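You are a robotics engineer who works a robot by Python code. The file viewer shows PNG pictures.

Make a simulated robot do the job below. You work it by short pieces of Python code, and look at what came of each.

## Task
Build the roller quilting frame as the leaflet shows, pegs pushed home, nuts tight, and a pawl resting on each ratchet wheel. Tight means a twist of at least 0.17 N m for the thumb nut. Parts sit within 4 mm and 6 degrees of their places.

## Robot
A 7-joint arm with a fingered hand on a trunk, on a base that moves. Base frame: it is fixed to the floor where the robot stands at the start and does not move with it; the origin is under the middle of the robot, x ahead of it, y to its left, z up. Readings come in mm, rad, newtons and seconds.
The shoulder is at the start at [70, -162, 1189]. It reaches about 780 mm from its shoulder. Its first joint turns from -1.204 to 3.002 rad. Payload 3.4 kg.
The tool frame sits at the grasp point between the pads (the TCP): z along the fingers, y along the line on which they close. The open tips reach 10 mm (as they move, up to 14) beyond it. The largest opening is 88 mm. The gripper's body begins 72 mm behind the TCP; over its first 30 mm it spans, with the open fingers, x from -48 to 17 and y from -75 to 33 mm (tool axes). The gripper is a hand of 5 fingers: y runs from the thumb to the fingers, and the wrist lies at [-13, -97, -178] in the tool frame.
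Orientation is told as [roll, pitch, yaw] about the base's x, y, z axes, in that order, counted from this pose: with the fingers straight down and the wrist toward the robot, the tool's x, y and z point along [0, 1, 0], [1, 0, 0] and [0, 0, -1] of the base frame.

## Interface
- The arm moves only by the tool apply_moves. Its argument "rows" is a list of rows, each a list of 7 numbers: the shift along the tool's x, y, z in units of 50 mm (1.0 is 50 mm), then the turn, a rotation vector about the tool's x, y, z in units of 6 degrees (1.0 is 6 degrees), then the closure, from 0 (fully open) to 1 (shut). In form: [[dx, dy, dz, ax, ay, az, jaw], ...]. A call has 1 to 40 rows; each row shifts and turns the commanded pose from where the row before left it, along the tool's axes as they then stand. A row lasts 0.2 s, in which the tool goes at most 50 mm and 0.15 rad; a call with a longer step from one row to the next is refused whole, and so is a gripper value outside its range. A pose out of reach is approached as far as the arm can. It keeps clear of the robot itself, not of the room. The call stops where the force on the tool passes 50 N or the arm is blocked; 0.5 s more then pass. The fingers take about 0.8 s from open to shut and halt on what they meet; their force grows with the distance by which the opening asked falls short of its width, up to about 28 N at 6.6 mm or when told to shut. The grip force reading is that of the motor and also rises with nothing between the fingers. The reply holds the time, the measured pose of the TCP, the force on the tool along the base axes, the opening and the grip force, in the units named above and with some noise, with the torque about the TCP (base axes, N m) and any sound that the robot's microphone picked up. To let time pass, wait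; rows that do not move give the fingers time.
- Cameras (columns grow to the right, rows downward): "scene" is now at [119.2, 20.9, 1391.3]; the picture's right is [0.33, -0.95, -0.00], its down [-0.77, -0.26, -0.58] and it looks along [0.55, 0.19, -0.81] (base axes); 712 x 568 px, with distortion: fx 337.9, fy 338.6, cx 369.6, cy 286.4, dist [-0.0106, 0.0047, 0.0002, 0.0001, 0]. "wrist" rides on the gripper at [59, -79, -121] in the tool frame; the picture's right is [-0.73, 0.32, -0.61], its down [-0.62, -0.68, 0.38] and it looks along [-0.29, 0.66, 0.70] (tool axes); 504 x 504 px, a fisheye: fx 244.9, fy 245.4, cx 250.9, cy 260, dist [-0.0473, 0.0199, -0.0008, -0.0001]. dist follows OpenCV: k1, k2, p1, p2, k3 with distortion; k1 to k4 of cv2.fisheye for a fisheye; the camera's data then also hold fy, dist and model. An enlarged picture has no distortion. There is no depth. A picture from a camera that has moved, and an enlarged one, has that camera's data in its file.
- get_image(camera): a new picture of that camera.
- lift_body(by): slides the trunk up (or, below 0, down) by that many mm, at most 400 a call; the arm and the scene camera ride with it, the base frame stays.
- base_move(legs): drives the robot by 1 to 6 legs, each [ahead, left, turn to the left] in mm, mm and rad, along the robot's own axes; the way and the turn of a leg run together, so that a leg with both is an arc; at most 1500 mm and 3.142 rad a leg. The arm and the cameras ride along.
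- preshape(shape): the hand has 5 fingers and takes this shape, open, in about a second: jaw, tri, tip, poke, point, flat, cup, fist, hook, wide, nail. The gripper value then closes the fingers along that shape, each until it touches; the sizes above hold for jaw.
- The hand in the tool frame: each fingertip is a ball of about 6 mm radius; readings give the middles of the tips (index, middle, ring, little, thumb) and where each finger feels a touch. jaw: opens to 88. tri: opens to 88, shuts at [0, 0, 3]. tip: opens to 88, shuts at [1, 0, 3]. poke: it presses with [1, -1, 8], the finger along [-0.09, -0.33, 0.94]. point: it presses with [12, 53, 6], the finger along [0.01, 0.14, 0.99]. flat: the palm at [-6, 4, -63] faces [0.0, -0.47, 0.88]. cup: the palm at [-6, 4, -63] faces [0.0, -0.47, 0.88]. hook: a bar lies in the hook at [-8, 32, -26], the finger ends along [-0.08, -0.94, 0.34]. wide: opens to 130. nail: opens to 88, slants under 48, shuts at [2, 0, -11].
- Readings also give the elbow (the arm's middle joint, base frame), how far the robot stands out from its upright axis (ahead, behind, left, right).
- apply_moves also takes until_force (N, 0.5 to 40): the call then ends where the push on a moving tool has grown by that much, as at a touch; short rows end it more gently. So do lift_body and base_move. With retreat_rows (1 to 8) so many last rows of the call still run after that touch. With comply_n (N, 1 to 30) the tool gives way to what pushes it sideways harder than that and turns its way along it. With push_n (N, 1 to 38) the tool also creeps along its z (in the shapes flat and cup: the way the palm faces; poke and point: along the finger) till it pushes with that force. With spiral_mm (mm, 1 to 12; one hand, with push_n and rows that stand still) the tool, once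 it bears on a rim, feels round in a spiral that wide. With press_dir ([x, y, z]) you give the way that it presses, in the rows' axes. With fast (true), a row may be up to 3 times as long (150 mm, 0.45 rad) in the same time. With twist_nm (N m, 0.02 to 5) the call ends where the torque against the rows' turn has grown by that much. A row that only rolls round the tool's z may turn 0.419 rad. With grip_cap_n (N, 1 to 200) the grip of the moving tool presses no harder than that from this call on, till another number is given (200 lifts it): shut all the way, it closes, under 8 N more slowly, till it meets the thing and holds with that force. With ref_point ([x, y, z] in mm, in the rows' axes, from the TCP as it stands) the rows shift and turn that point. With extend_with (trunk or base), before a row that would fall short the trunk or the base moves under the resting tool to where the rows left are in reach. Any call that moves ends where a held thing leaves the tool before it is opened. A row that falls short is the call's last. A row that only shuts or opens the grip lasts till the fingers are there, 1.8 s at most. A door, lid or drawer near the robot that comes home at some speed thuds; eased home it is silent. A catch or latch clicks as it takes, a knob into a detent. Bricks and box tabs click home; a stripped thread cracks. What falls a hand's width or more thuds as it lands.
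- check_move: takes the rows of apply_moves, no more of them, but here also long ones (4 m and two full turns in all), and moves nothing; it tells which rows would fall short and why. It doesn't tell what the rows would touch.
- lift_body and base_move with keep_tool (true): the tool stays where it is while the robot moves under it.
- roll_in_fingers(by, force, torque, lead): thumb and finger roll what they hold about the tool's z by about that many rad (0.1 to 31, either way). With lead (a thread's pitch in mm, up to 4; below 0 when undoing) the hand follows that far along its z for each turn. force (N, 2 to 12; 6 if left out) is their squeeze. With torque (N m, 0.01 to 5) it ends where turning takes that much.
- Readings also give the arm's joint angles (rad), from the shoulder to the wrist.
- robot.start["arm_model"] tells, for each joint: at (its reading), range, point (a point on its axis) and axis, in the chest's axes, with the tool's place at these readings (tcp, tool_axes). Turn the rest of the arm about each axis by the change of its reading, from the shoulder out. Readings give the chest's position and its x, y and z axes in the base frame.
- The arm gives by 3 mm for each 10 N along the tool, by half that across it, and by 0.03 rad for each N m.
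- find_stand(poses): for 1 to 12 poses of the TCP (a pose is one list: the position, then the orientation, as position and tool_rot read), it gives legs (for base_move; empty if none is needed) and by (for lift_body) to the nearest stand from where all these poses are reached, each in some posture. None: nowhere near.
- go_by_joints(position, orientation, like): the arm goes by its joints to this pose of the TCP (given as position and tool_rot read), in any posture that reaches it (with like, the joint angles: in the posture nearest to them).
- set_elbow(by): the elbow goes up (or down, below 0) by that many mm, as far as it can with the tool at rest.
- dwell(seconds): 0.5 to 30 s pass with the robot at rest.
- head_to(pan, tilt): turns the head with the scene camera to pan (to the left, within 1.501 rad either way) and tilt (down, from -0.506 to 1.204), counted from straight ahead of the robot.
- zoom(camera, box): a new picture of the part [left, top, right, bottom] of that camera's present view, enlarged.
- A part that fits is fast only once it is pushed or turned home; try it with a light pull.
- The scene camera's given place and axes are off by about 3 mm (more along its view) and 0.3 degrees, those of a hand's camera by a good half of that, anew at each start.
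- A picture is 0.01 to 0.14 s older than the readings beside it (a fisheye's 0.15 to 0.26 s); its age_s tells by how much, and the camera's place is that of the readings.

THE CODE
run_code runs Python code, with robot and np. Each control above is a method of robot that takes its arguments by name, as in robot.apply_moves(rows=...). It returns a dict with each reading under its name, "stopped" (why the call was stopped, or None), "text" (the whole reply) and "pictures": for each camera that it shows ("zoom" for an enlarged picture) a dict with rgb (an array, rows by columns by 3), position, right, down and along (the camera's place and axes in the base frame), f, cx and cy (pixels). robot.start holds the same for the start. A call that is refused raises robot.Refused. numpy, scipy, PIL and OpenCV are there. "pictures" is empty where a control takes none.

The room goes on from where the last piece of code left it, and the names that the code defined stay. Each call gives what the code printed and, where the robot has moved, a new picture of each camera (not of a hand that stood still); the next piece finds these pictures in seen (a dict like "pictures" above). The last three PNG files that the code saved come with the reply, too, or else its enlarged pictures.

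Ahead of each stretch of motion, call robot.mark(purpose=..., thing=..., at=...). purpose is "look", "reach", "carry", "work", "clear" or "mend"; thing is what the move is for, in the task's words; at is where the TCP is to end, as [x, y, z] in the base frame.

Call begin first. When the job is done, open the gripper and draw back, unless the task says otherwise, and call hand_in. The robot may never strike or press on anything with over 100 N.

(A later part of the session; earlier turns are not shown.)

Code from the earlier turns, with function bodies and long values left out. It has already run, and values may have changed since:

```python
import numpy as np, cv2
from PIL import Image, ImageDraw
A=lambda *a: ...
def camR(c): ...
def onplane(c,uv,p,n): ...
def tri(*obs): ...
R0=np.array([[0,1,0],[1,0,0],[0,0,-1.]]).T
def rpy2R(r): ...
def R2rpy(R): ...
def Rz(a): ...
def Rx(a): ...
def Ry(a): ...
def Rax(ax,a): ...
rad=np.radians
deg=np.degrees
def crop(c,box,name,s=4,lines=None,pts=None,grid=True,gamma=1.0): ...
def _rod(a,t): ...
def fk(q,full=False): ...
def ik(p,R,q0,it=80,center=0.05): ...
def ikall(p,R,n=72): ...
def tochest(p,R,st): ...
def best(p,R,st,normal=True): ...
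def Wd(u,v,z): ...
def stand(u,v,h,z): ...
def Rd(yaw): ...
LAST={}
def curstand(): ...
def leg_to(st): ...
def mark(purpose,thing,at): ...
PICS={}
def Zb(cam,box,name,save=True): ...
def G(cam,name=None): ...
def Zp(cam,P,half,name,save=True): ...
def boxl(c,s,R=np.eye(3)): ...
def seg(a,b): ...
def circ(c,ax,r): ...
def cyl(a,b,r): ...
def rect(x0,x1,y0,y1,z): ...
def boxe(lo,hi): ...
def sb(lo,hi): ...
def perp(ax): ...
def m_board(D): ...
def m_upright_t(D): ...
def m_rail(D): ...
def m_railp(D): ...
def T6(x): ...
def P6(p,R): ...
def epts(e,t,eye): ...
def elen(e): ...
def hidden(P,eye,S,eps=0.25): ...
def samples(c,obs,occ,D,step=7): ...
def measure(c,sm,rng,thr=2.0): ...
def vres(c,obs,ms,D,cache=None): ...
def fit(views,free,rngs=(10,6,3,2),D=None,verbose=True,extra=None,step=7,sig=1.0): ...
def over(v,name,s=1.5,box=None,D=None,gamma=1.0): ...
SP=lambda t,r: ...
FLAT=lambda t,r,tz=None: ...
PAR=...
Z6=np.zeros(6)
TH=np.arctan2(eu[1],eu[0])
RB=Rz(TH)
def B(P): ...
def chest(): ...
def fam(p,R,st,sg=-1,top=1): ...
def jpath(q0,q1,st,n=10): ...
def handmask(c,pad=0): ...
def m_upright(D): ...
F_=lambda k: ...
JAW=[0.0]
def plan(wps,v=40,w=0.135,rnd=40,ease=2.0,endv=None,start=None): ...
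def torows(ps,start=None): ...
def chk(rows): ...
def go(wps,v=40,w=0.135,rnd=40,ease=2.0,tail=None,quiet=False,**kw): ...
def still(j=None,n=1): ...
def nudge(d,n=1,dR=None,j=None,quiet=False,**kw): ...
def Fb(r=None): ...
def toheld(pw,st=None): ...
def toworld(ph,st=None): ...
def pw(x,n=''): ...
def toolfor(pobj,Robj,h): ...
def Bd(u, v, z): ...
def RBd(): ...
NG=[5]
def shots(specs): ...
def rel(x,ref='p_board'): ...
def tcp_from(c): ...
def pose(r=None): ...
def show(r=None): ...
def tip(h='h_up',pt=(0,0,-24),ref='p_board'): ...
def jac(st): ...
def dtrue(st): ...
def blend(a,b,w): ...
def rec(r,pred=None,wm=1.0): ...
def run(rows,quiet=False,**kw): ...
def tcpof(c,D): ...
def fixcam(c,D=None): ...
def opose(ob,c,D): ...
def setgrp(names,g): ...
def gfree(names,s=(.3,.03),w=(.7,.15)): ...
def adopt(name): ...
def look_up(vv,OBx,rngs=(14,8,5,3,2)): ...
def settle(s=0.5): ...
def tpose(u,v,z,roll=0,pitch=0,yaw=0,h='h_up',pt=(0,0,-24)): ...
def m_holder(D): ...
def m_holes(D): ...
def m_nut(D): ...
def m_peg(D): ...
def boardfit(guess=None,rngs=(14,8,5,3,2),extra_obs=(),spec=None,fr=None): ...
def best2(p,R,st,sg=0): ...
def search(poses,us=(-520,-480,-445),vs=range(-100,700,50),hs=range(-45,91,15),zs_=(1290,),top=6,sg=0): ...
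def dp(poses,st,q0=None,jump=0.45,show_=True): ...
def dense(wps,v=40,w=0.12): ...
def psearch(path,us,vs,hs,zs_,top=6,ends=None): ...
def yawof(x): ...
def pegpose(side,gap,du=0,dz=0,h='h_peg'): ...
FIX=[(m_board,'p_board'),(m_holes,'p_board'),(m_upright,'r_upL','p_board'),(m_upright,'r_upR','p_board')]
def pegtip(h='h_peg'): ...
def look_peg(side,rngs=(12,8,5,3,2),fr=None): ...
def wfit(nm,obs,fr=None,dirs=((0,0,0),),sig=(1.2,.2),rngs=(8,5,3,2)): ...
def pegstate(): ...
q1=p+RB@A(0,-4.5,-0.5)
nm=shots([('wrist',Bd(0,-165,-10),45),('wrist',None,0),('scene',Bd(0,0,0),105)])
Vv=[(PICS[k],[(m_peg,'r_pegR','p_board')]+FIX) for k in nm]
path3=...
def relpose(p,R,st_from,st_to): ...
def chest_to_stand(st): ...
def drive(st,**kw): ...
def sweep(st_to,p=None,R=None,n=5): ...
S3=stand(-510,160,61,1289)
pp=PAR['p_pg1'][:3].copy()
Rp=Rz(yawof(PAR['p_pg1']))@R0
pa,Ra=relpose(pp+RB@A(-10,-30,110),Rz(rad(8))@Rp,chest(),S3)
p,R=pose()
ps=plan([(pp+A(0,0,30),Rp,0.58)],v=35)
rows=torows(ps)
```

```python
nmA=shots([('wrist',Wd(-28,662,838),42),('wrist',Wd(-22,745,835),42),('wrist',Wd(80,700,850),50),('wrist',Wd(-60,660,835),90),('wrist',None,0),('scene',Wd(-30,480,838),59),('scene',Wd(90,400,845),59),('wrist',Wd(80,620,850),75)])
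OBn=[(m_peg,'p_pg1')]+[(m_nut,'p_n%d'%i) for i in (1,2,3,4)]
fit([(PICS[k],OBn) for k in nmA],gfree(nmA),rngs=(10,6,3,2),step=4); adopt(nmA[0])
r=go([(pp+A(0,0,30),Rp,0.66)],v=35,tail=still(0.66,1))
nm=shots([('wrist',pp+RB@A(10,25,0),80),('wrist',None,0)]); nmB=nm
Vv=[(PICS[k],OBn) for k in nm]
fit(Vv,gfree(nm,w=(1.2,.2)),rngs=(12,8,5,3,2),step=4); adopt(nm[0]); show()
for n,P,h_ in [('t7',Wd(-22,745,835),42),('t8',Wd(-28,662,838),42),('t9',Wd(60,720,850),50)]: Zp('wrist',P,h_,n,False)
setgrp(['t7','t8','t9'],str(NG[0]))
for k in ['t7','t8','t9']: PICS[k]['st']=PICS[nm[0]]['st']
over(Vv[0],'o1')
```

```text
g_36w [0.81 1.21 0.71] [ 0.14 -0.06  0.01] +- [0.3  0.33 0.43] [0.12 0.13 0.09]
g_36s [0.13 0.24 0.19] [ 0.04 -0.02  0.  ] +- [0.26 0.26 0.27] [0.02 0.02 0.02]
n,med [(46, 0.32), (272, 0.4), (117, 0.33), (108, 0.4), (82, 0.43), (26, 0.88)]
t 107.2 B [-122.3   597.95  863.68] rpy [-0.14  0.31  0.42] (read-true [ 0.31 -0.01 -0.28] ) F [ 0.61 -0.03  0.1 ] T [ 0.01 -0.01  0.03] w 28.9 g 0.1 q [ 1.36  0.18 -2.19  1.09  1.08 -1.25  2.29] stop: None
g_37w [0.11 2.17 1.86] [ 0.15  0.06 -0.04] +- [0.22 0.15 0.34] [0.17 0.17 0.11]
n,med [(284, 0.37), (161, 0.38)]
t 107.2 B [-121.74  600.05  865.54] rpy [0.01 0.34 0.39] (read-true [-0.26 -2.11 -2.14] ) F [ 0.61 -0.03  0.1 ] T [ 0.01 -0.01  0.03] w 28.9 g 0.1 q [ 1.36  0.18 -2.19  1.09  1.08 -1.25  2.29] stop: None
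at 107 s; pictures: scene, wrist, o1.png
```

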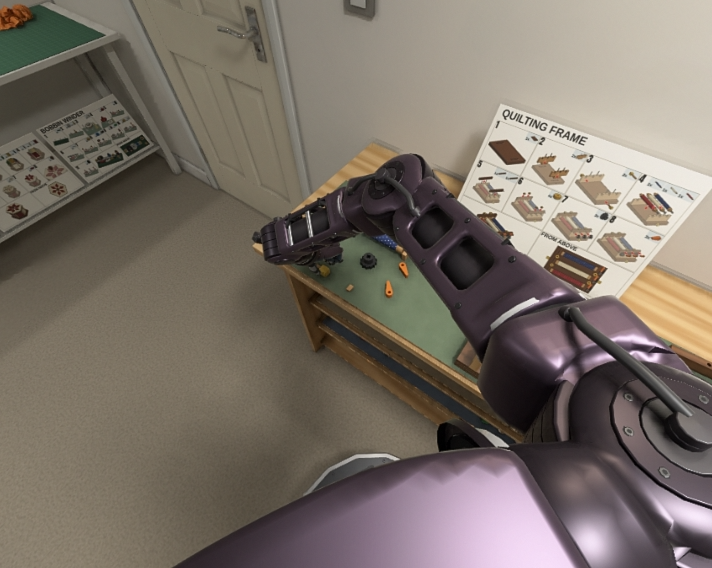

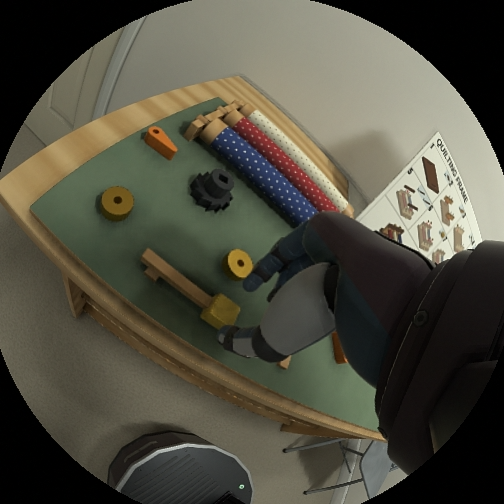

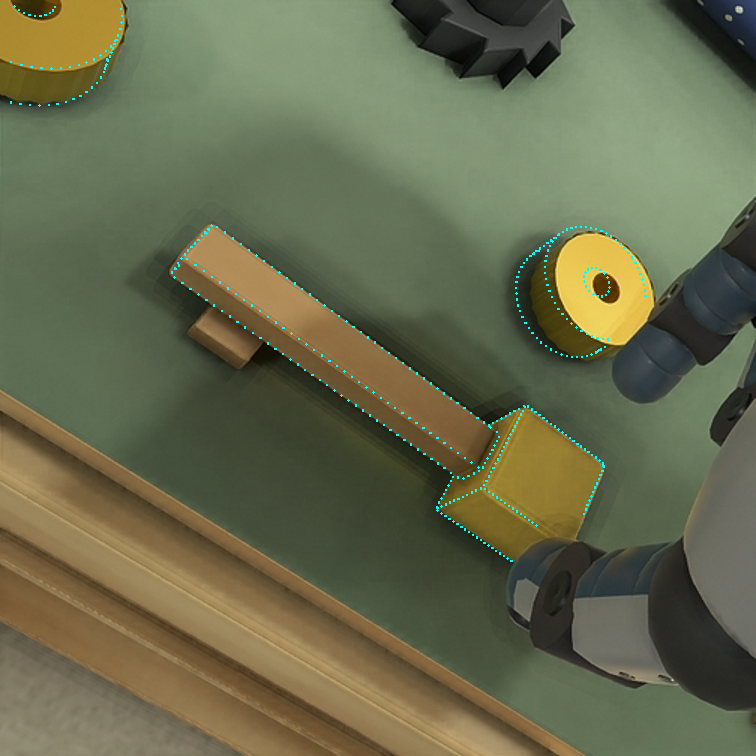

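```python
gp=pp+A(0,0,5.3)+Rp@A(0,0.5,0)
r=go([(gp,Rp,0.68)],v=14,tail=still(1.0,1),grip_cap_n=20); print(B(gp),r['fingertips'])
PAR['h_peg']=toheld(PAR['p_pg1']); print(PAR['h_peg'])
pt,Rt=pegpose(1,9); print(B(pt),deg(R2rpy(RB.T@Rt)))
p,R=pose()
ps=plan([(p+A(0,0,60),None,1),(Wd(-95,480,925),Rd(70),1),(Wd(-55,370,915),Rd(140),1),(pt+A(0,0,45),Rt,1),(pt,Rt,1)],v=45,w=0.145,rnd=[30,40,40,25])
rows=torows(ps); print(len(rows),chk(rows))
```

```text
t 110.1 B [-121.03  601.3   840.97] rpy [-0.04 -0.05  0.67] (read-true [-0.55 -0.99 -1.67] ) F [-0.08  0.12  0.2 ] T [ 0.01 -0.01 -0.03] w 10.2 g 20.0 q [ 1.29  0.13 -2.22  0.97  1.07 -1.19  2.27] stop: None
    {'touch': [[0.8, 6.5, 3.1], None, None, None, [-0.5, -11.1, 2.3]]}
[-121.1   601.58  841.28] [[0.7, 10.5, 2.4], [-6.6, -2.8, -44.8], [-20.4, -6.4, -51.1], [-30.1, -5.8, -55.6], [0.4, -13.8, 2.1]]
[ 0.28 -0.57  4.99 -2.22 -2.22 -0.  ]
[-36.73 323.7  847.42] [  -0.04   -0.05 -179.92]
27 every row is in reach
fingertips at the last pose, as now bent (base frame): [[481.0, 385.0, 843.0], [492.0, 396.0, 891.0], [492.0, 410.0, 897.0], [490.0, 419.0, 902.0], [504.0, 391.0, 844.0]]
at 110 s; pictures: scene, wrist
```

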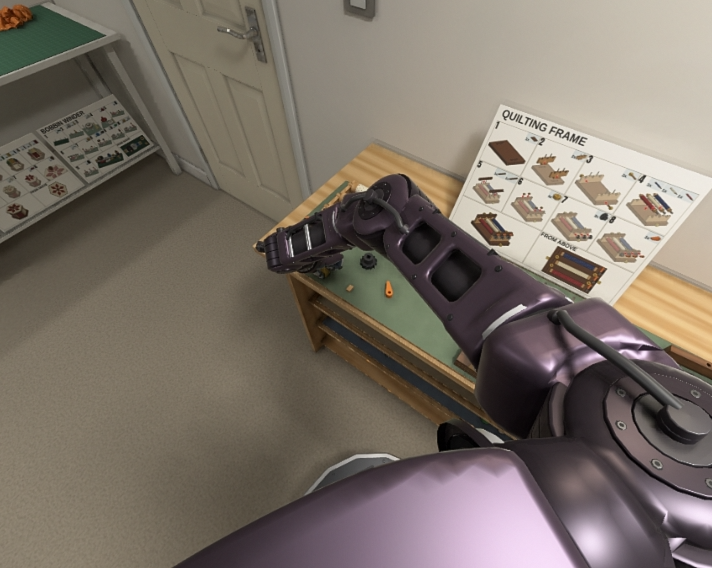

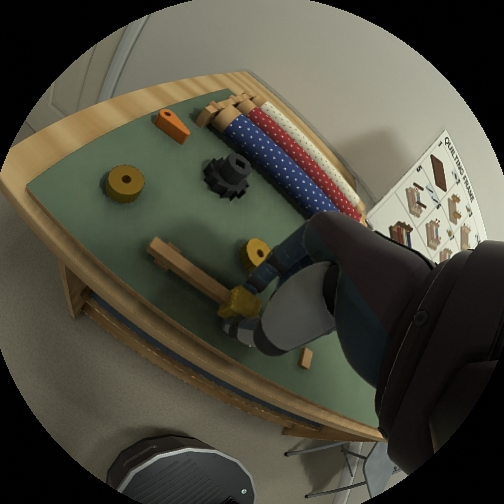

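```python
mark('carry','peg',pegpose(1,-58.7)[0])
PAR['h_peg'][1]=-2.0
pt,Rt=pegpose(1,9)
rows=torows(plan([(p+A(0,0,60),None,1),(Wd(-95,480,925),Rd(70),1),(Wd(-55,370,915),Rd(140),1),(pt+A(0,0,45),Rt,1),(pt,Rt,1)],v=45,w=0.145,rnd=[30,40,40,25]))
r=run(rows+still(1,2)); print(r['fingertips'])
def look_peg(side,rngs=(12,8,5,3,2),fr=None):
    P=toworld(PAR['h_peg']); c=P[:3]+T6(P)[1]@A(0,38,0)
    nm=shots([('wrist',c,75),('wrist',None,0),('scene',c,59),('scene',Bd(0,60,0),90)])
    wfit(nm,FIX,dirs=[(0,0,0),(0,1.5,0),(0,-1.5,0)])
    Vv=[(PICS[k],[(m_peg,'h_peg','held')]+FIX) for k in nm]
    f={'h_peg':SP(1.5,3),**gfree(nm,w=(1,.15))}; f.update(fr or {})
    fit(Vv,f,rngs=rngs,step=5); adopt(nm[0]); print(pegtip()); over(Vv[0],'o1'); over(Vv[2],'o2'); return Vv
Vv=look_peg(1,fr={'p_board':FLAT(.3,.1,0),'r_upL':SP(.5,.5)})
```

```text
t 116.3 B [-38.41 322.64 847.25] rpy [   0.05   -0.14 -179.85] (read-true [-0.13 -0.44 -0.55] ) F [ 0.21 -0.12 -0.37] T [-0.   -0.02 -0.03] w 10.2 g 20.3 q [ 1.16  1.01 -1.94  1.15  2.32 -1.18 -2.31] stop: None
    {'touch': [[1.0, 8.8, 2.8], None, None, None, [1.0, -10.0, 2.3]]}
[[0.7, 10.5, 2.4], [-6.4, -2.0, -49.1], [-21.0, -4.4, -55.7], [-31.4, -4.7, -59.3], [0.9, -14.0, 1.6]]
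h_peg [ 1.81 -2.03  4.05 -2.19 -2.23 -0.03] +- [0.08 0.16 0.25 0.01 0.01 0.02]
g_38w [ 0.25 -1.52 -0.59] [ 0.    0.   -0.06] +- [0.37 0.26 0.35] [0.11 0.12 0.09]
g_38s [ 0.19 -0.11  0.12] [-0.01 -0.03 -0.  ] +- [0.26 0.26 0.28] [0.02 0.02 0.03]
p_board [-36.16  86.62 854.43] rpy [0.   0.   0.05] +- [0.25 0.25 0.  ] [0.   0.   0.06]
r_upL [ -0.21 124.94  -0.13  -0.    -0.    -0.01] +- [0.28 0.11 0.31 0.   0.   0.  ]
n,med [(221, 0.2), (422, 0.33), (587, 0.21), (512, 0.27)]
(array([ -1.17, 164.6 , -11.89]), array([ -0.06,   1.21, 179.11]))
at 116 s; pictures: scene, wrist, o1.png, o2.png
```

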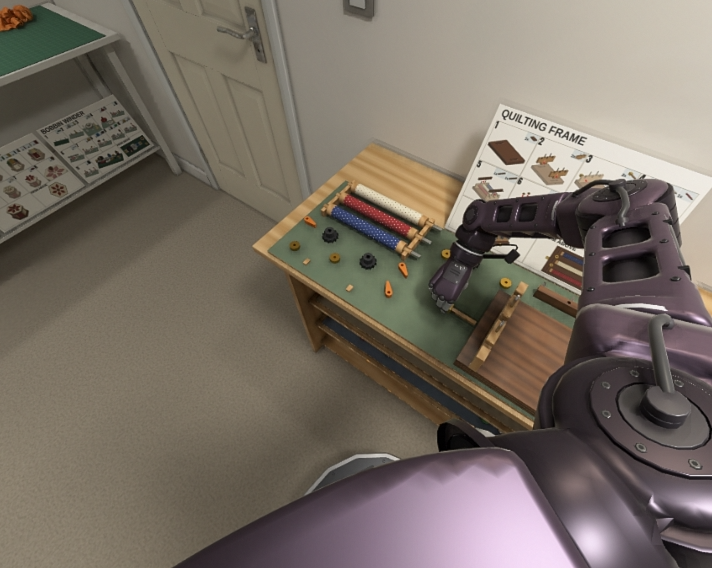

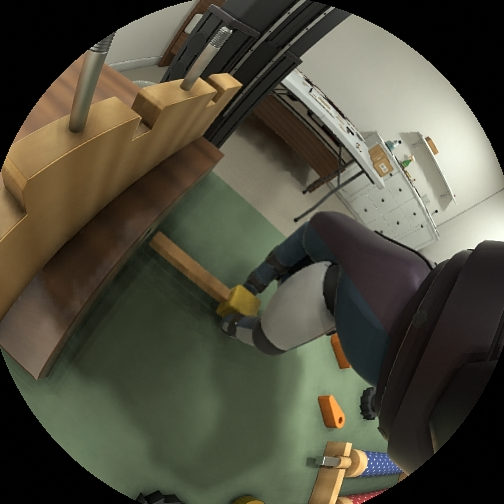

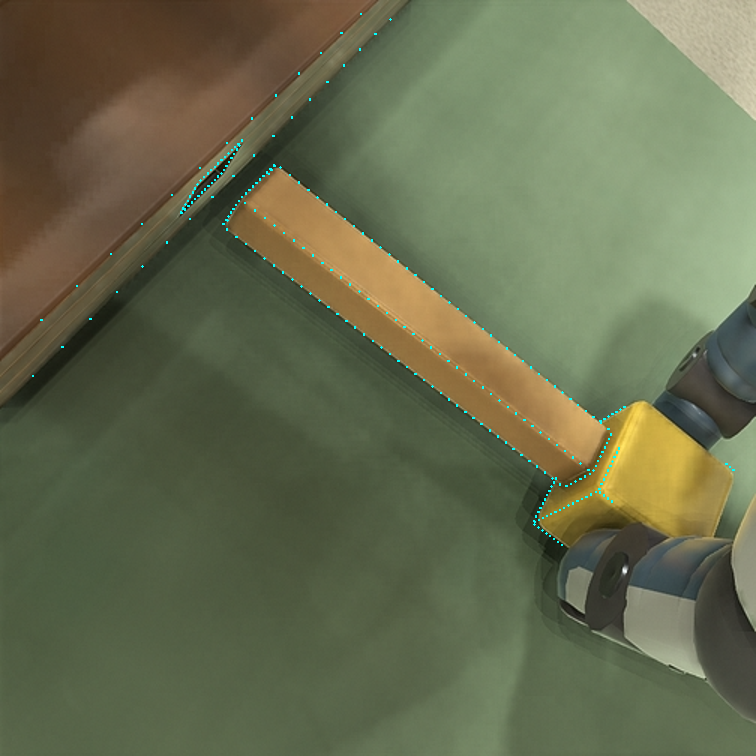

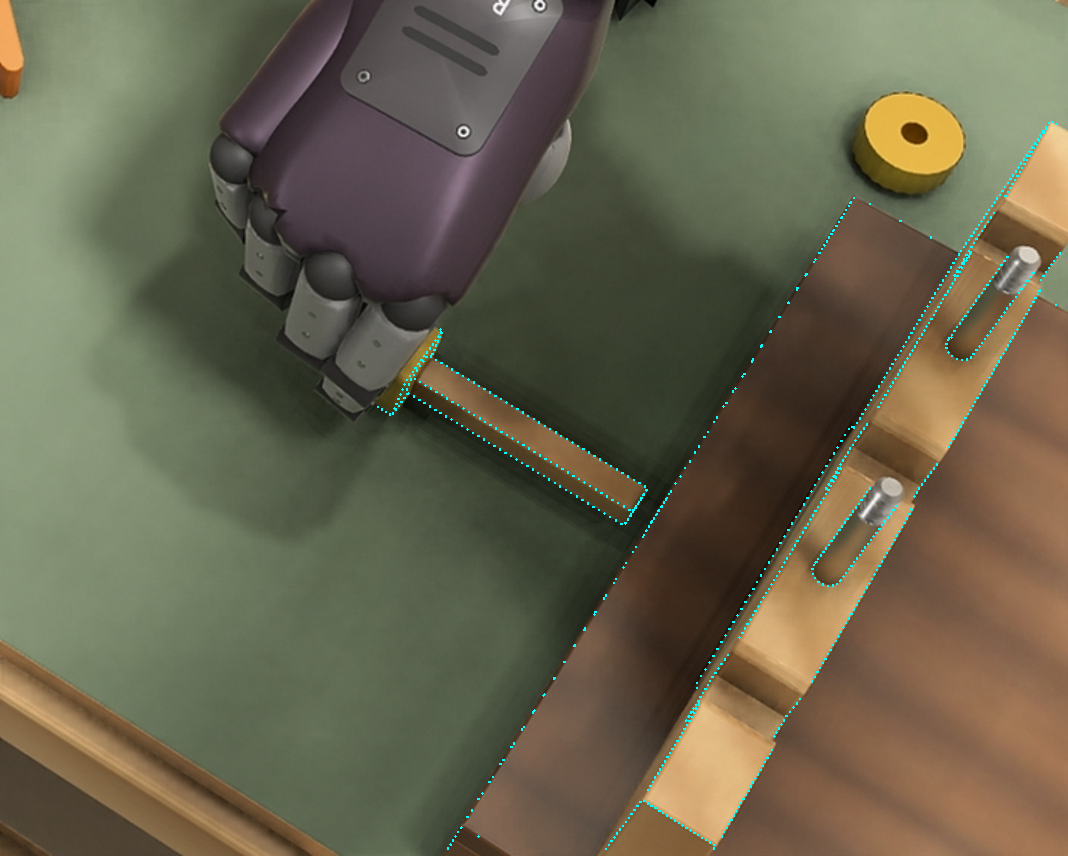

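```python
mark('work','peg',pegpose(1,-58.7)[0])
ps=[(*pegpose(1,g_),1) for g_ in (3.2,2,0.8,-0.6,-2.5,-5,-9,-14,-19,-23,-26,-29,-33,-38,-42,-45,-49,-53,-56)]
r=run(torows(ps),until_force=3); print(pegtip())
```

```text
t 120.5 B [-38.19 260.95 846.78] rpy [   0.01   -1.33 -178.99] (read-true [0.77 1.57 0.42] ) F [-0.86  1.21 -0.8 ] T [-0.02  0.02  0.02] w 10.2 g 20.1 q [ 1.1   1.16 -1.93  1.26  2.29 -1.17 -2.38] stop: None
    {'touch': [[1.3, 7.3, 3.2], None, None, None, [1.5, -10.8, 1.7]]}
(array([  0.12, 104.47, -11.83]), array([  -0.07,    0.02, -179.97]))
at 121 s; pictures: scene, wrist
```

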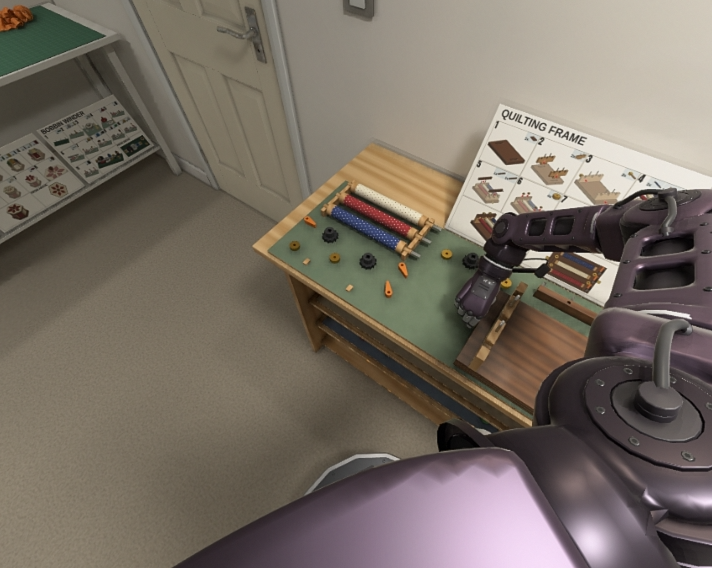

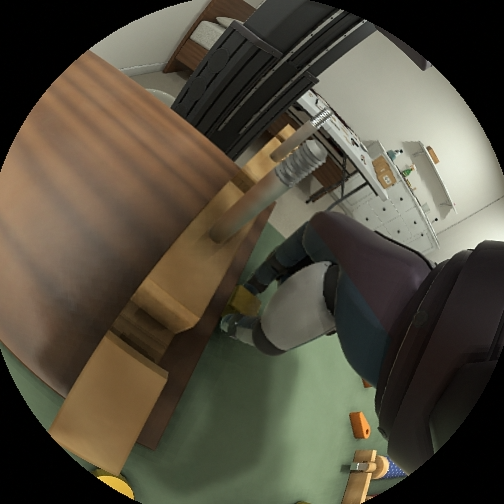

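```python
r=nudge((-0.3,-7.5,-0.4),n=5); r=run(still(1,3))
nm=shots([('scene',Bd(0,160,0),59),('scene',Bd(0,60,0),90),('wrist',None,0)]); PICS[nm[0]]['mask']=None
PAR['r_pegL']=P6(A(0,169.5,-12),Rz(np.pi))
fit([(PICS[k],FIX) for k in nm[:2]],{'p_board':FLAT(3,.6,0)},rngs=(6,4,2),step=5)
wfit(nm,FIX,dirs=[(0,0,0),(0,1.5,0),(0,3,0),(0,-1.5,0)]); adopt(nm[2]); print(pegtip())
over((PICS[nm[0]],FIX+[(m_peg,'r_pegL','p_board')]),'o1',s=3,box=(200,150,500,400),gamma=.7)
```

```text
t 121.9 B [-37.36 257.42 846.07] rpy [  -0.34   -1.3  -178.85] (read-true [ 0.26 -0.5  -0.37] ) F [-0.37  6.83 -0.9 ] T [-0.02  0.01 -0.04] w 10.2 g 19.8 q [ 1.09  1.18 -1.92  1.27  2.29 -1.16 -2.39] stop: None
    {'touch': [[0.7, 7.8, 3.1], None, None, None, [0.2, -10.1, 2.7]]}
t 122.5 B [-37.35 257.41 846.07] rpy [  -0.34   -1.3  -178.87] (read-true [ 0.33 -0.61 -0.37] ) F [-0.84  6.62 -0.45] T [-0.01  0.   -0.06] w 10.2 g 20.2 q [ 1.09  1.18 -1.92  1.27  2.29 -1.16 -2.39] stop: None
    {'touch': [[1.0, 7.8, 2.4], None, None, None, [-0.5, -9.9, 2.2]]}
p_board [-36.55  86.51 854.43] rpy [0.   0.   0.06] +- [0.12 0.04 0.  ] [0.   0.   0.03]
n,med [(465, 0.25), (366, 0.21)]
(array([  0.53, 100.6 , -13.36]), array([  -0.4 ,    0.08, -179.95]))
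at 123 s; pictures: scene, wrist, o1.png
```

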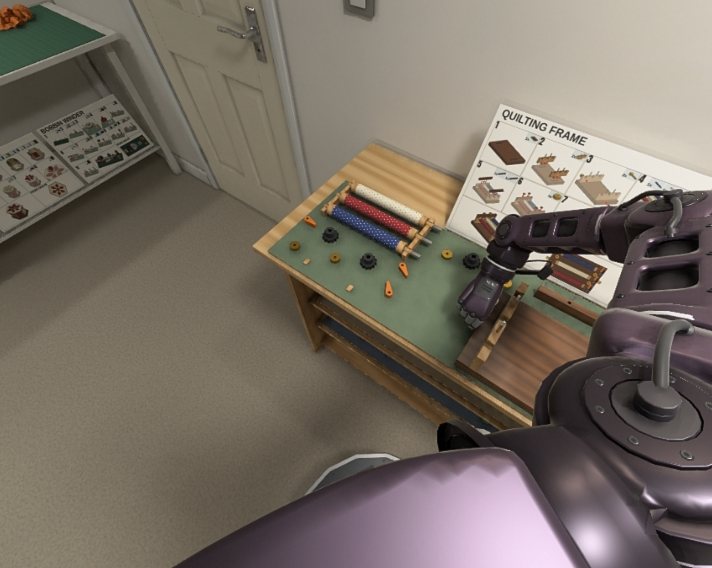

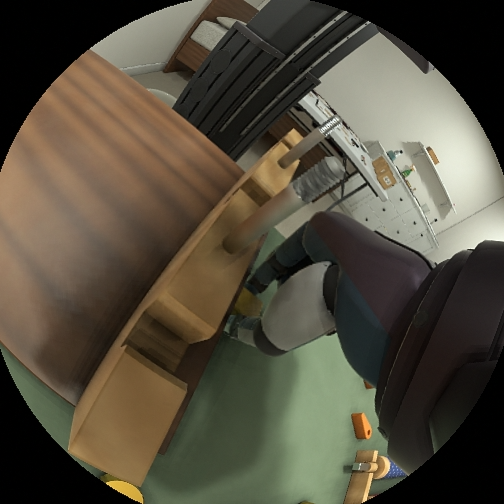

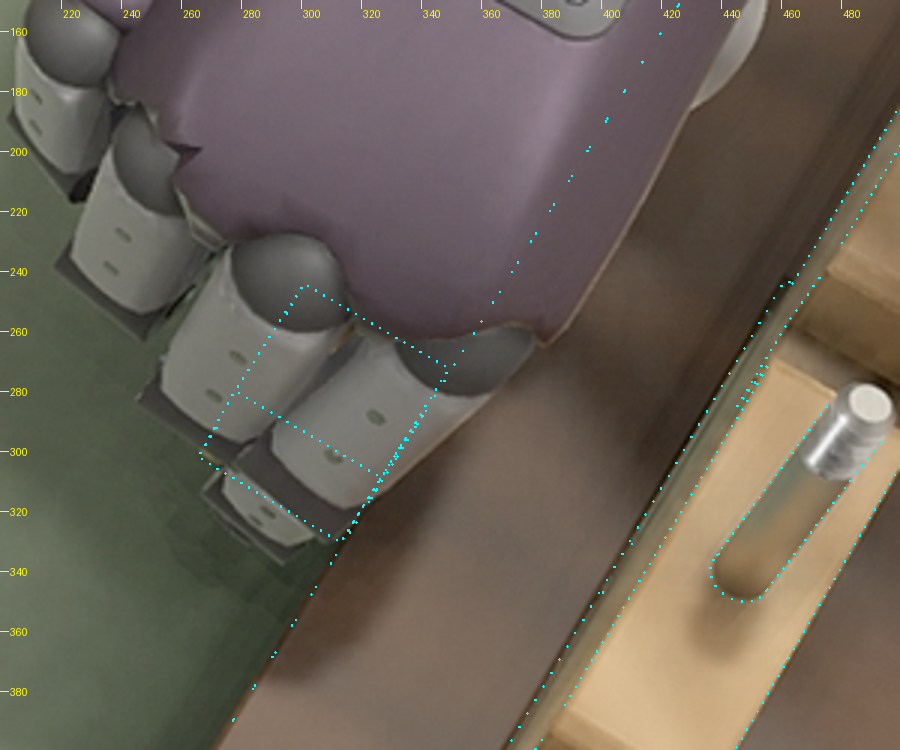

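```python
p,R=pose(); mark('clear','peg',p+RB@A(0,70,90))
q1=p+RB@A(0,3.2,0)
run(torows([(q1,R,1),(q1,R,0.62)]),grip_cap_n=20)
go([(q1+RB@A(0,22,14),None,0.58),(q1+RB@A(5,70,100),Rd(135),0.58)],v=35,rnd=15)
nm=shots([('scene',Bd(0,160,0),59),('scene',Bd(0,60,0),90),('scene',Wd(80,590,850),70)])
Vv=[(PICS[k],FIX+[(m_peg,'r_pegL','p_board')]) for k in nm[:2]]
fit(Vv,{'r_pegL':[.3,2,.3,.005,.005,.005],'p_board':FLAT(.5,.2,0)},rngs=(8,4,2),step=4); over(Vv[0],'o1',s=3,box=(200,150,500,400),gamma=.7)
def m_roller(D):  # origin: middle of the body; axis y; square end toward -y
    r,L,rj,jl,jr,s,sl=D['roller']; h=L/2
    E=[cyl((0,-h,0),(0,h,0),r),circ((0,-h,0),(0,1,0),r),circ((0,h,0),(0,1,0),r),cyl((0,h,0),(0,h+jl,0),rj),circ((0,h+jl,0),(0,1,0),rj),cyl((0,-h,0),(0,-h-jr,0),rj),circ((0,-h-jr,0),(0,1,0),rj),circ((0,-h,0),(0,1,0),rj)]
    E+=boxe((-s/2,-h-jr-sl,-s/2),(s/2,-h-jr,s/2))
    cl=D['cloth'][0]/2; E+=[circ((0,-cl,0),(0,1,0),r),circ((0,cl,0),(0,1,0),r)]
    return E,[('y',A(0,-h,0),A(0,h,0),r),('y',A(0,-h-jr,0),A(0,h+jl,0),rj),sb((-s/2,-h-jr-sl,-s/2),(s/2,-h,s/2))]
f4,f5,t3,t9=F_('s4'),F_('s5'),F_('t3'),F_('t9')
for n,a,b in [('blue tip',(f4,(457,425)),(t3,(400/1.5,541/1.5))),('red tip',(f4,(528,284)),(t3,(446/1.5,401/1.5))),('cream tip',(f4,(597,155)),(t3,(482/1.5,283/1.5))),('blue sq',(f4,(360,418)),(t3,(316/1.5,456/1.5)))]:
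    P,e=tri(a,b); print(n,B(P),e)
Image.fromarray(PICS['t9']['rgb']).resize((756,756)).save('o2.png'); Image.fromarray(PICS[nm[2]]['rgb']).save('o3.png'); nmR=nm
```

```text
t 124.2 B [-37.54 256.47 845.39] rpy [  -0.05   -1.29 -178.87] (read-true [ 0.34 -0.04 -0.19] ) F [-0.36 -0.23 -0.4 ] T [ 0.03 -0.03  0.01] w 33.8 g 0.0 q [ 1.09  1.17 -1.92  1.27  2.29 -1.16 -2.39] stop: None
t 126.8 B [-33.65 330.62 946.89] rpy [  0.07  -0.01 134.97] (read-true [0.25 0.7  0.41] ) F [-0.4  -0.43 -0.1 ] T [0.01 0.02 0.03] w 35.4 g 0.0 q [ 1.32  1.4  -1.85  1.65  2.24 -0.83 -1.49] stop: None
r_pegL [ -0.28 170.83 -12.17  -0.    -0.     3.14] +- [0.2  0.11 0.27 0.   0.   0.  ]
p_board [-36.61  86.54 854.43] rpy [0.   0.   0.05] +- [0.1  0.03 0.  ] [0.   0.   0.03]
n,med [(696, 0.27), (563, 0.22)]
blue tip [ 45.17 439.41 848.44] [0.01, 0.01]
red tip [ 96.75 439.98 848.52] [0.25, 0.25]
cream tip [149.72 440.84 847.79] [0.29, 0.29]
blue sq [ 42.47 462.58 850.18] [0.38, 0.38]
at 127 s; pictures: scene, wrist, o1.png, o2.png, o3.png
```

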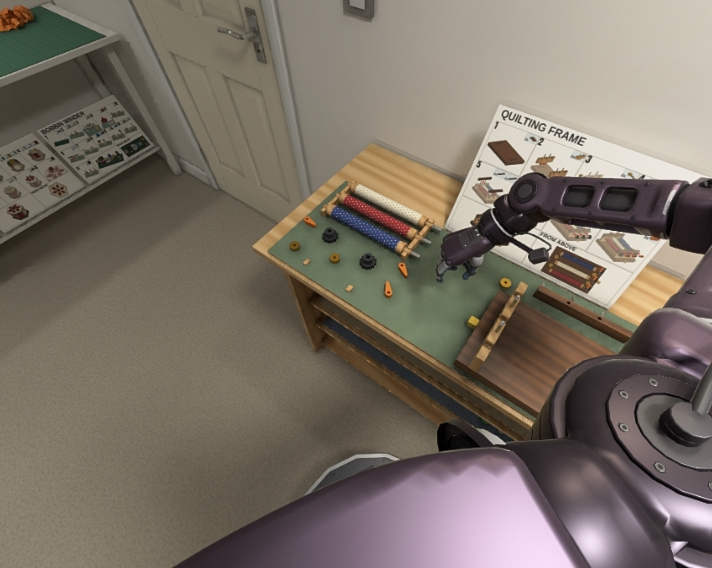

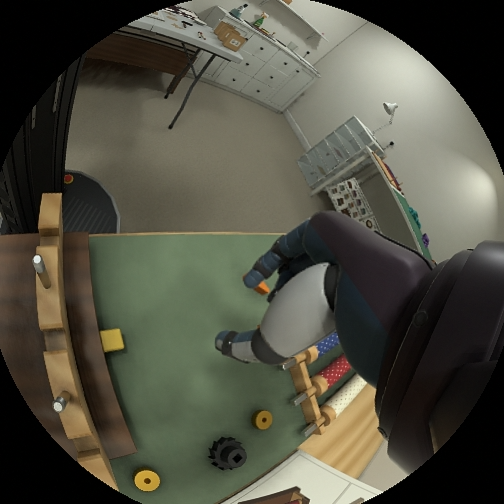

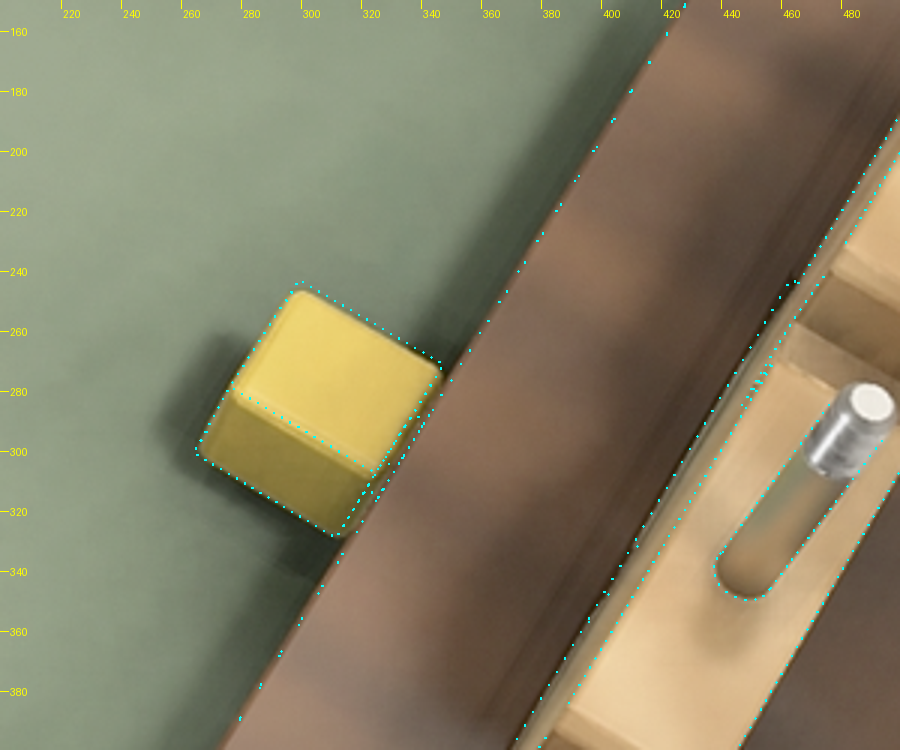

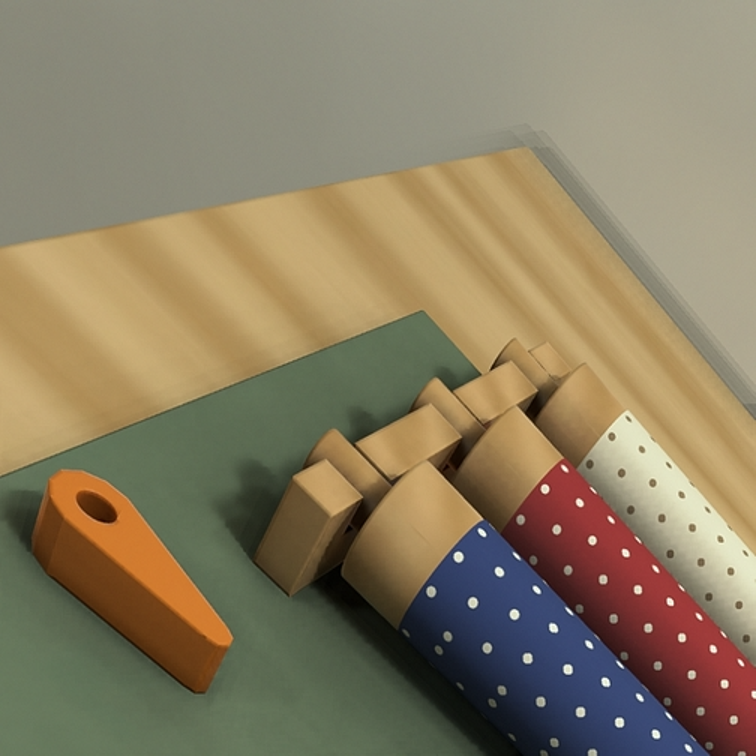

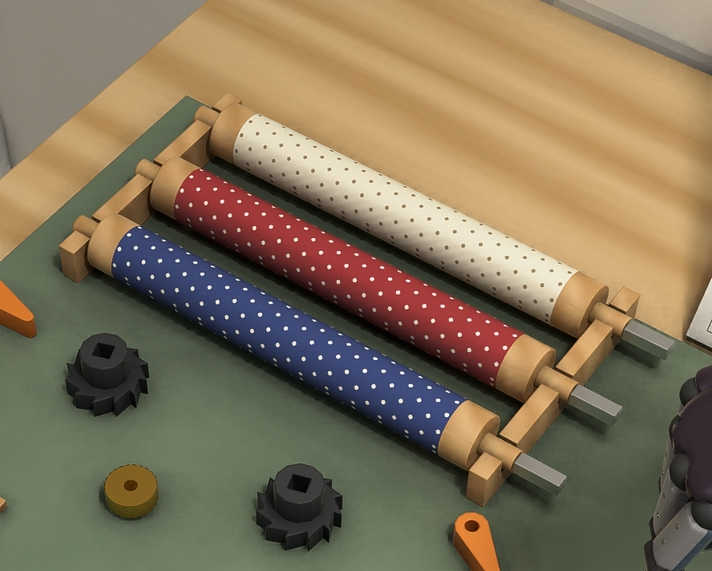

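```python
g_=str(NG[0]); Zp('wrist',Bd(0,165,-8),42,'v1',False); G('wrist','v2'); Zp('wrist',Wd(100,440,845),50,'v3',False); Zp('wrist',Wd(105,360,838),55,'v4',False); setgrp(['v1','v2','v3','v4'],g_)
wfit(['v2'],FIX); Vv=[(PICS[k],FIX+[(m_peg,'r_pegL','p_board')]) for k in ['v1','v2']+nmR[:2]]
D=dict(PAR); fit(Vv,{'r_pegL':[.3,2,.3,.005,.005,.005],'peg':[1,2,0,0],PICS['v1']['wg']:(SP(1,.15),Z6)},rngs=(6,4,2),step=3,D=D); PAR[PICS['v1']['wg']]=D[PICS['v1']['wg']]; adopt('v2')
crop(PICS['v1'],(130,130,380,380),'o1',s=3,gamma=.7)
PAR['roller']=A(16,231,6,18,20,8,25); PAR['cloth']=A([198.])
Rr=Rz(TH+rad(0.8))
for n,u in [('p_blue',40.5),('p_red',92.5),('p_cream',145)]: PAR[n]=P6(Wd(u-2.2,439.5+(u-40)*.014+45+115.5,845.5),Rr)
OBr=[(m_roller,k) for k in ('p_blue','p_red','p_cream')]
Vr=[(PICS[k],OBr) for k in [nmR[2],'s4','s5','t3','t9','t5','v3',nmA[2],nmA[7]]]
fr={k:[3,3,3,.01,.1,.02] for k in ('p_blue','p_red','p_cream')}; fr.update({'roller':[2,4,1,3,3,1,3],'cloth':5})
fit(Vr,fr,rngs=(14,10,6,3,2),step=7)
over(Vr[0],'o2'); over(Vr[3],'o3')
```

```text
r_pegL [ -0.28 170.86 -12.46  -0.    -0.     3.14] +- [0.12 0.07 0.21 0.   0.   0.  ]
peg [17.2  18.61  7.55 58.72] +- [0.11 0.11 0.   0.  ]
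g_40w [-1.61 -0.25  0.12] [ 0.1   0.16 -0.04] +- [0.22 0.1  0.35] [0.06 0.12 0.06]
n,med [(324, 0.39), (360, 0.37), (877, 0.26), (699, 0.21)]
p_blue [ 38.88 599.42 845.32] rpy [ 0.07 -1.46  0.68] +- [0.12 0.09 0.13] [0.16 1.37 0.06]
p_red [ 90.94 600.2  844.78] rpy [-0.12 -2.2   0.66] +- [0.1  0.1  0.11] [0.15 1.3  0.05]
p_cream [142.87 600.99 844.7 ] rpy [-0.1  -2.24  0.65] +- [0.12 0.12 0.12] [0.15 1.35 0.06]
roller [ 15.11 233.17   5.98  17.93  19.06   7.53  24.73] +- [0.04 0.15 0.06 0.2  0.12 0.08 0.17]
cloth [200.95] +- [0.14]
n,med [(414, 0.91), (462, 0.52), (241, 0.44), (264, 0.24), (111, 0.56), (198, 0.41), (230, 0.56), (135, 0.76), (183, 0.85)]
at 127 s; pictures: o1.png, o2.png, o3.png
```

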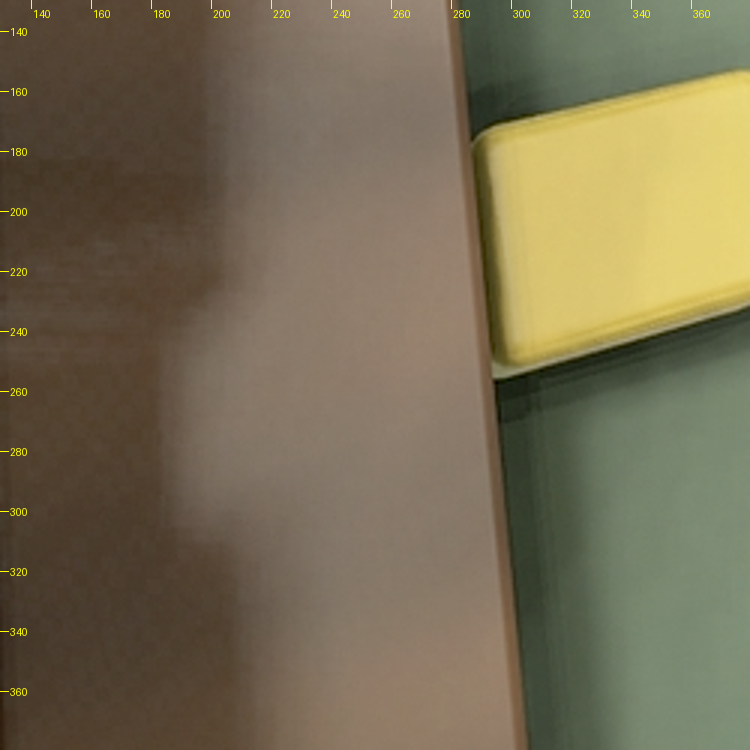

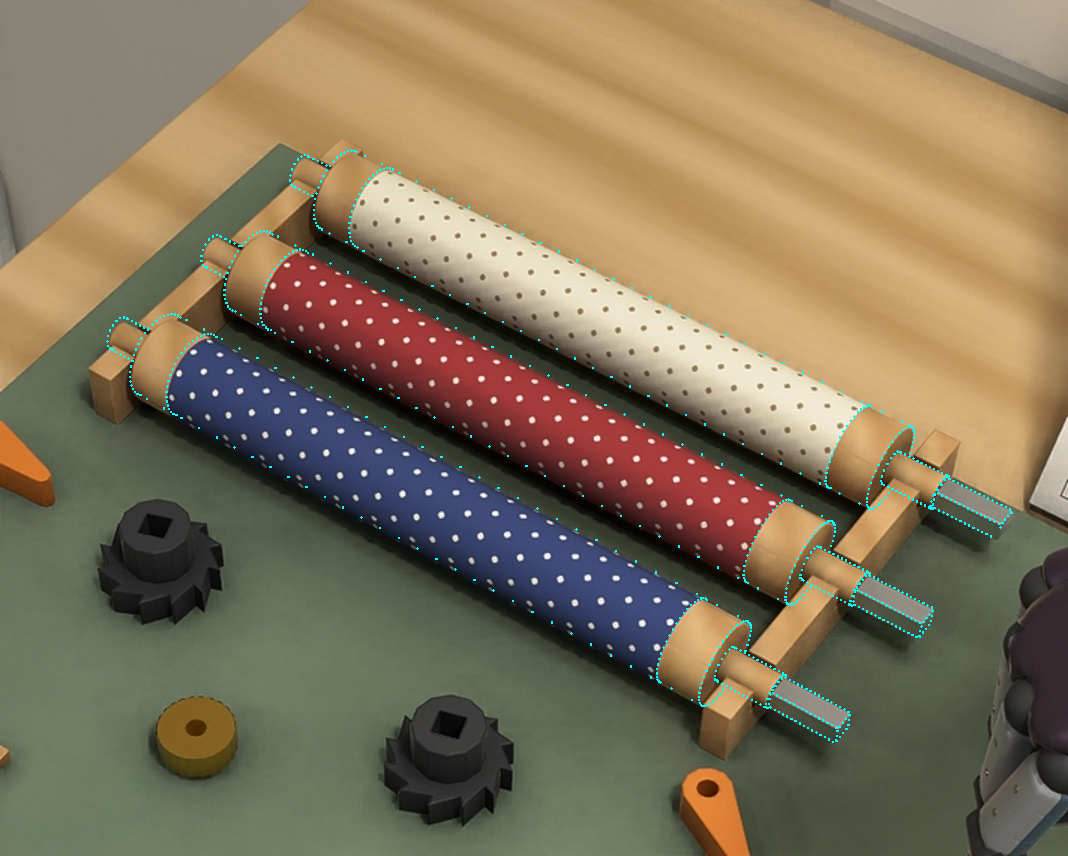

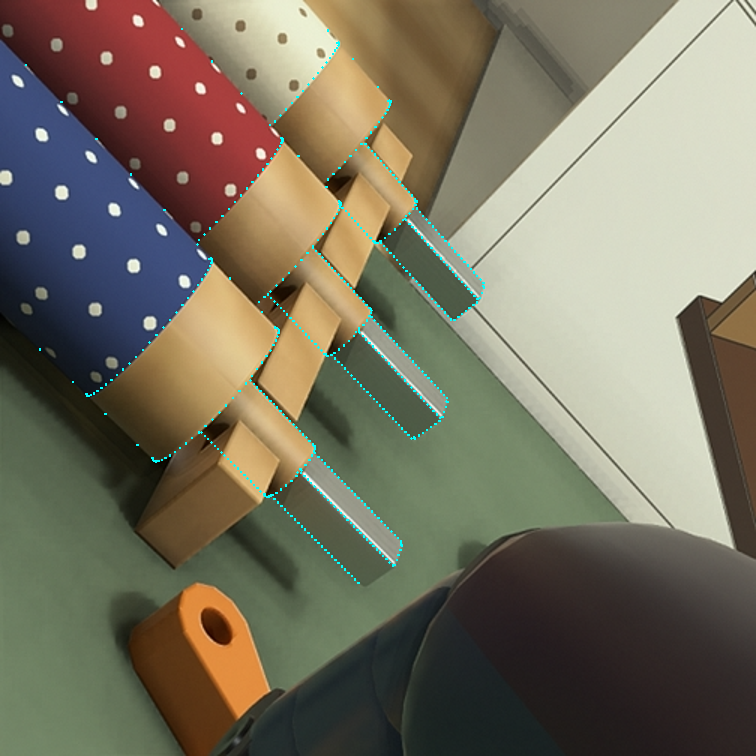

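```python
fr={k:[3,3,3,.01,.1,.02] for k in ('p_blue','p_red','p_cream')}; fr.update({'roller':[2,4,1,3,3,1,3],'cloth':5})
for v in Vr:
    g=v[0]['grp']; fr[g]=(SP(.3,.03),Z6) if g[-1]=='s' else (SP(1,.15),Z6)
D=dict(PAR); fit(Vr,fr,rngs=(5,3,2),step=7,D=D,verbose=False)
for k in ('p_blue','p_red','p_cream','roller','cloth'): PAR[k]=D[k]
print(PAR['roller']); [pw(PAR[k],k) for k in ('p_blue','p_red','p_cream')]
def rpath(u0,u1,yaw=3): return dense([(Wd(u0,590,847),Rd(yaw)),(Wd(u0,590,960),Rd(yaw)),(Wd((u0+u1)/2,400,1000),Rd(yaw)),(Wd(u1,76,1000),Rd(yaw)),(Wd(u1,76,905),Rd(yaw))],v=50)
paths=[rpath(143,-36),rpath(91,-102),rpath(39,30)]
out=[]
for z in (1289,1360):
  for u in (-560,-520,-480,-445):
    for v in range(350,700,50):
      for h in (-15,0,15,30):
        st=stand(u,v,h,z)
        if min(best2(*P[i],st)[0] for P in paths for i in (0,-1))<0.15: continue
        vals=[dp(P,st,show_=False)[0] for P in paths]; out.append((round(min(vals),2),(u,v,h,z),np.round(vals,2)))
out.sort(key=lambda t:-t[0]); [print(t) for t in out[:10]]; print([t for t in out if t[1][3]==1289][:5])
```

```text
[ 15.15 232.11   6.    17.83  19.14   7.53  24.76]
p_blue [ 38.73 598.97 844.43] rpy [ 0.03 -2.13  0.91]
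p_red [ 90.77 599.77 844.39] rpy [ 0.03 -2.33  0.91]
p_cream [142.76 600.58 844.38] rpy [ 0.05 -2.78  0.93]
(0.36, (-445, 600, 0, 1360), array([0.48, 0.36, 0.36]))
(0.27, (-445, 550, 0, 1360), array([0.27, 0.31, 0.33]))
(0.26, (-480, 600, 0, 1289), array([0.53, 0.26, 0.39]))
(0.26, (-445, 650, 0, 1289), array([0.47, 0.26, 0.33]))
(0.26, (-520, 550, 30, 1360), array([0.42, 0.27, 0.26]))
(0.24, (-445, 600, -15, 1289), array([0.24, 0.42, 0.4 ]))
(0.24, (-480, 550, 15, 1360), array([0.38, 0.24, 0.33]))
(0.23, (-445, 600, 15, 1360), array([0.35, 0.23, 0.23]))
(0.21, (-480, 550, 0, 1289), array([0.37, 0.21, 0.36]))
(0.19, (-520, 600, 15, 1289), array([0.39, 0.19, 0.3 ]))
[(0.26, (-480, 600, 0, 1289), array([0.53, 0.26, 0.39])), (0.26, (-445, 650, 0, 1289), array([0.47, 0.26, 0.33])), (0.24, (-445, 600, -15, 1289), array([0.24, 0.42, 0.4 ])), (0.21, (-480, 550, 0, 1289), array([0.37, 0.21, 0.36])), (0.19, (-520, 600, 15, 1289), array([0.39, 0.19, 0.3 ]))]
at 127 s; pictures: none, as the robot has not moved
```

```python
S4=stand(-470,610,0,1289); sw=sweep(S4,n=6); print(sw)
assert min(s[1][1] for s in sw)>270
mark('reach','roller',Wd(143,590,846))
drive(S4)
r=rec(robot.preshape(shape='tri')); JAW[0]=0; print(r['fingertips'])
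def roller_grasp(k,yaw=2.0,dv=-10):
    p,R=T6(PAR[k]); Rg=Rz(np.arctan2(R[1,1],R[0,1])-np.pi/2+rad(yaw))@R0
    return p+R@A(0,dv,0)+A(0,0,1.5)+Rg@A(0,1.0,0),Rg
g,Rg=roller_grasp('p_cream')
ps=plan([(g+RB@A(-60,-60,105),Rz(rad(10))@Rg,0.5),(g+A(0,0,45),Rg,0.58)],v=45,w=0.145,rnd=50)
rows=torows(ps); print(len(rows),chk(rows+torows([(g,Rg,0.58)],start=ps[-1][:2])))
```

```text
[([-510.0, 160.0], [-35.0, 331.0, 947.0]), ([-537.0, 234.0], [-40.0, 319.0, 947.0]), ([-551.0, 312.0], [-47.0, 308.0, 947.0]), ([-551.0, 390.0], [-55.0, 298.0, 947.0]), ([-537.0, 468.0], [-65.0, 291.0, 947.0]), ([-510.0, 542.0], [-76.0, 285.0, 947.0]), ([-470.0, 610.0], [-88.0, 281.0, 947.0])]
t 129.9 B [-91.27 275.04 947.11] rpy [ 0.09 -0.13 73.88] (read-true [-0.43 -0.89 -0.31] ) F [-1.31  0.59  0.2 ] T [ 0.01 -0.02  0.01] w 35.4 g 0.3 q [ 1.32  1.4  -1.85  1.65  2.24 -0.83 -1.49] stop: None
    {'cut short': 'leg 1'}
stand [-470.71  608.12 1287.7 ] -0.5
[[7.0, 48.7, 1.3], [-8.2, 45.7, 2.7], [-20.9, -5.6, -45.8], [-29.8, -7.0, -52.0], [-0.3, -50.1, 1.5]]
12 every row is in reach
fingertips at the last pose, as now bent (base frame): [[656.0, 708.0, 842.0], [661.0, 694.0, 841.0], [610.0, 667.0, 890.0], [612.0, 658.0, 896.0], [562.0, 675.0, 843.0]]
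at 131 s; pictures: scene, wrist
```

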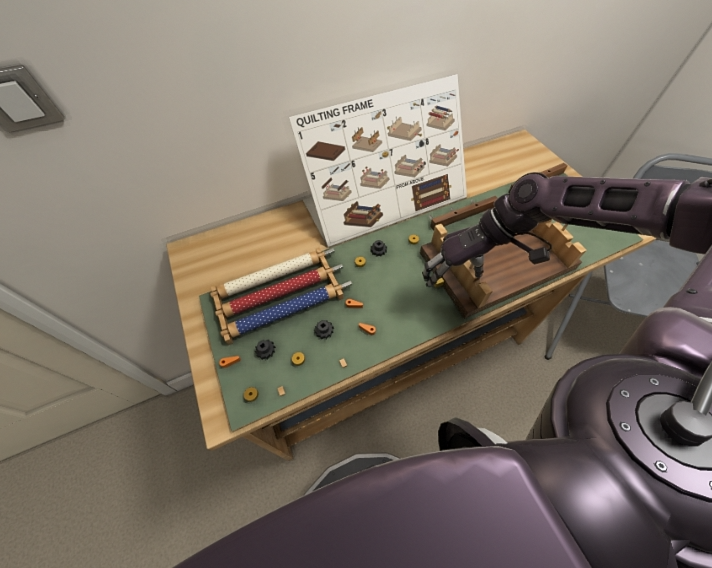

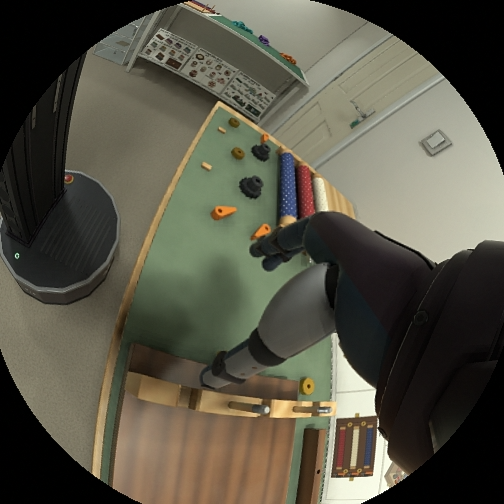

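```python
nmC=shots([('scene',Wd(-30,700,835),59),('scene',Wd(-30,500,835),59),('scene',Wd(100,340,835),59),('scene',Wd(90,590,845),80)])
r=run(rows+still(0.58,1)); print(r['fingertips'])
nm=shots([('wrist',g+RB@A(-20,60,0),110),('wrist',None,0),('scene',Wd(90,600,850),80)])
Vv=[(PICS[k],OBr) for k in nm]
fit(Vv,gfree(nm,w=(1.2,.2)),rngs=(10,6,3,2),step=6); adopt(nm[0]); show(); over(Vv[0],'o1'); over(Vv[2],'o2')
```

```text
t 133.9 B [144.57 590.63 890.12] rpy [-0.    0.01  3.07] (read-true [ 0.1   0.44 -0.42] ) F [-0.38 -0.33 -0.4 ] T [0.01 0.03 0.  ] w 35.6 g 0.1 q [ 1.18  0.25 -1.69  1.11  0.67 -0.87  1.2 ] stop: None
[[6.6, 23.6, 4.1], [-7.1, 24.0, 3.3], [-21.0, -6.0, -46.6], [-31.2, -7.4, -52.1], [-0.3, -25.0, 3.2]]
g_42w [-0.59 -0.89  0.8 ] [-0.11  0.05  0.26] +- [0.18 0.23 0.26] [0.12 0.16 0.04]
g_42s [-0.03  0.02 -0.06] [-0.01  0.01  0.01] +- [0.25 0.24 0.26] [0.02 0.02 0.02]
n,med [(358, 0.26), (288, 0.3), (459, 0.19)]
t 133.9 B [143.81 589.89 890.91] rpy [-0.1   0.09  3.33] (read-true [ 0.86  1.18 -1.21] ) F [-0.38 -0.33 -0.4 ] T [0.01 0.03 0.  ] w 35.6 g 0.1 q [ 1.18  0.25 -1.69  1.11  0.67 -0.87  1.2 ] stop: None
at 134 s; pictures: scene, wrist, o1.png, o2.png
```

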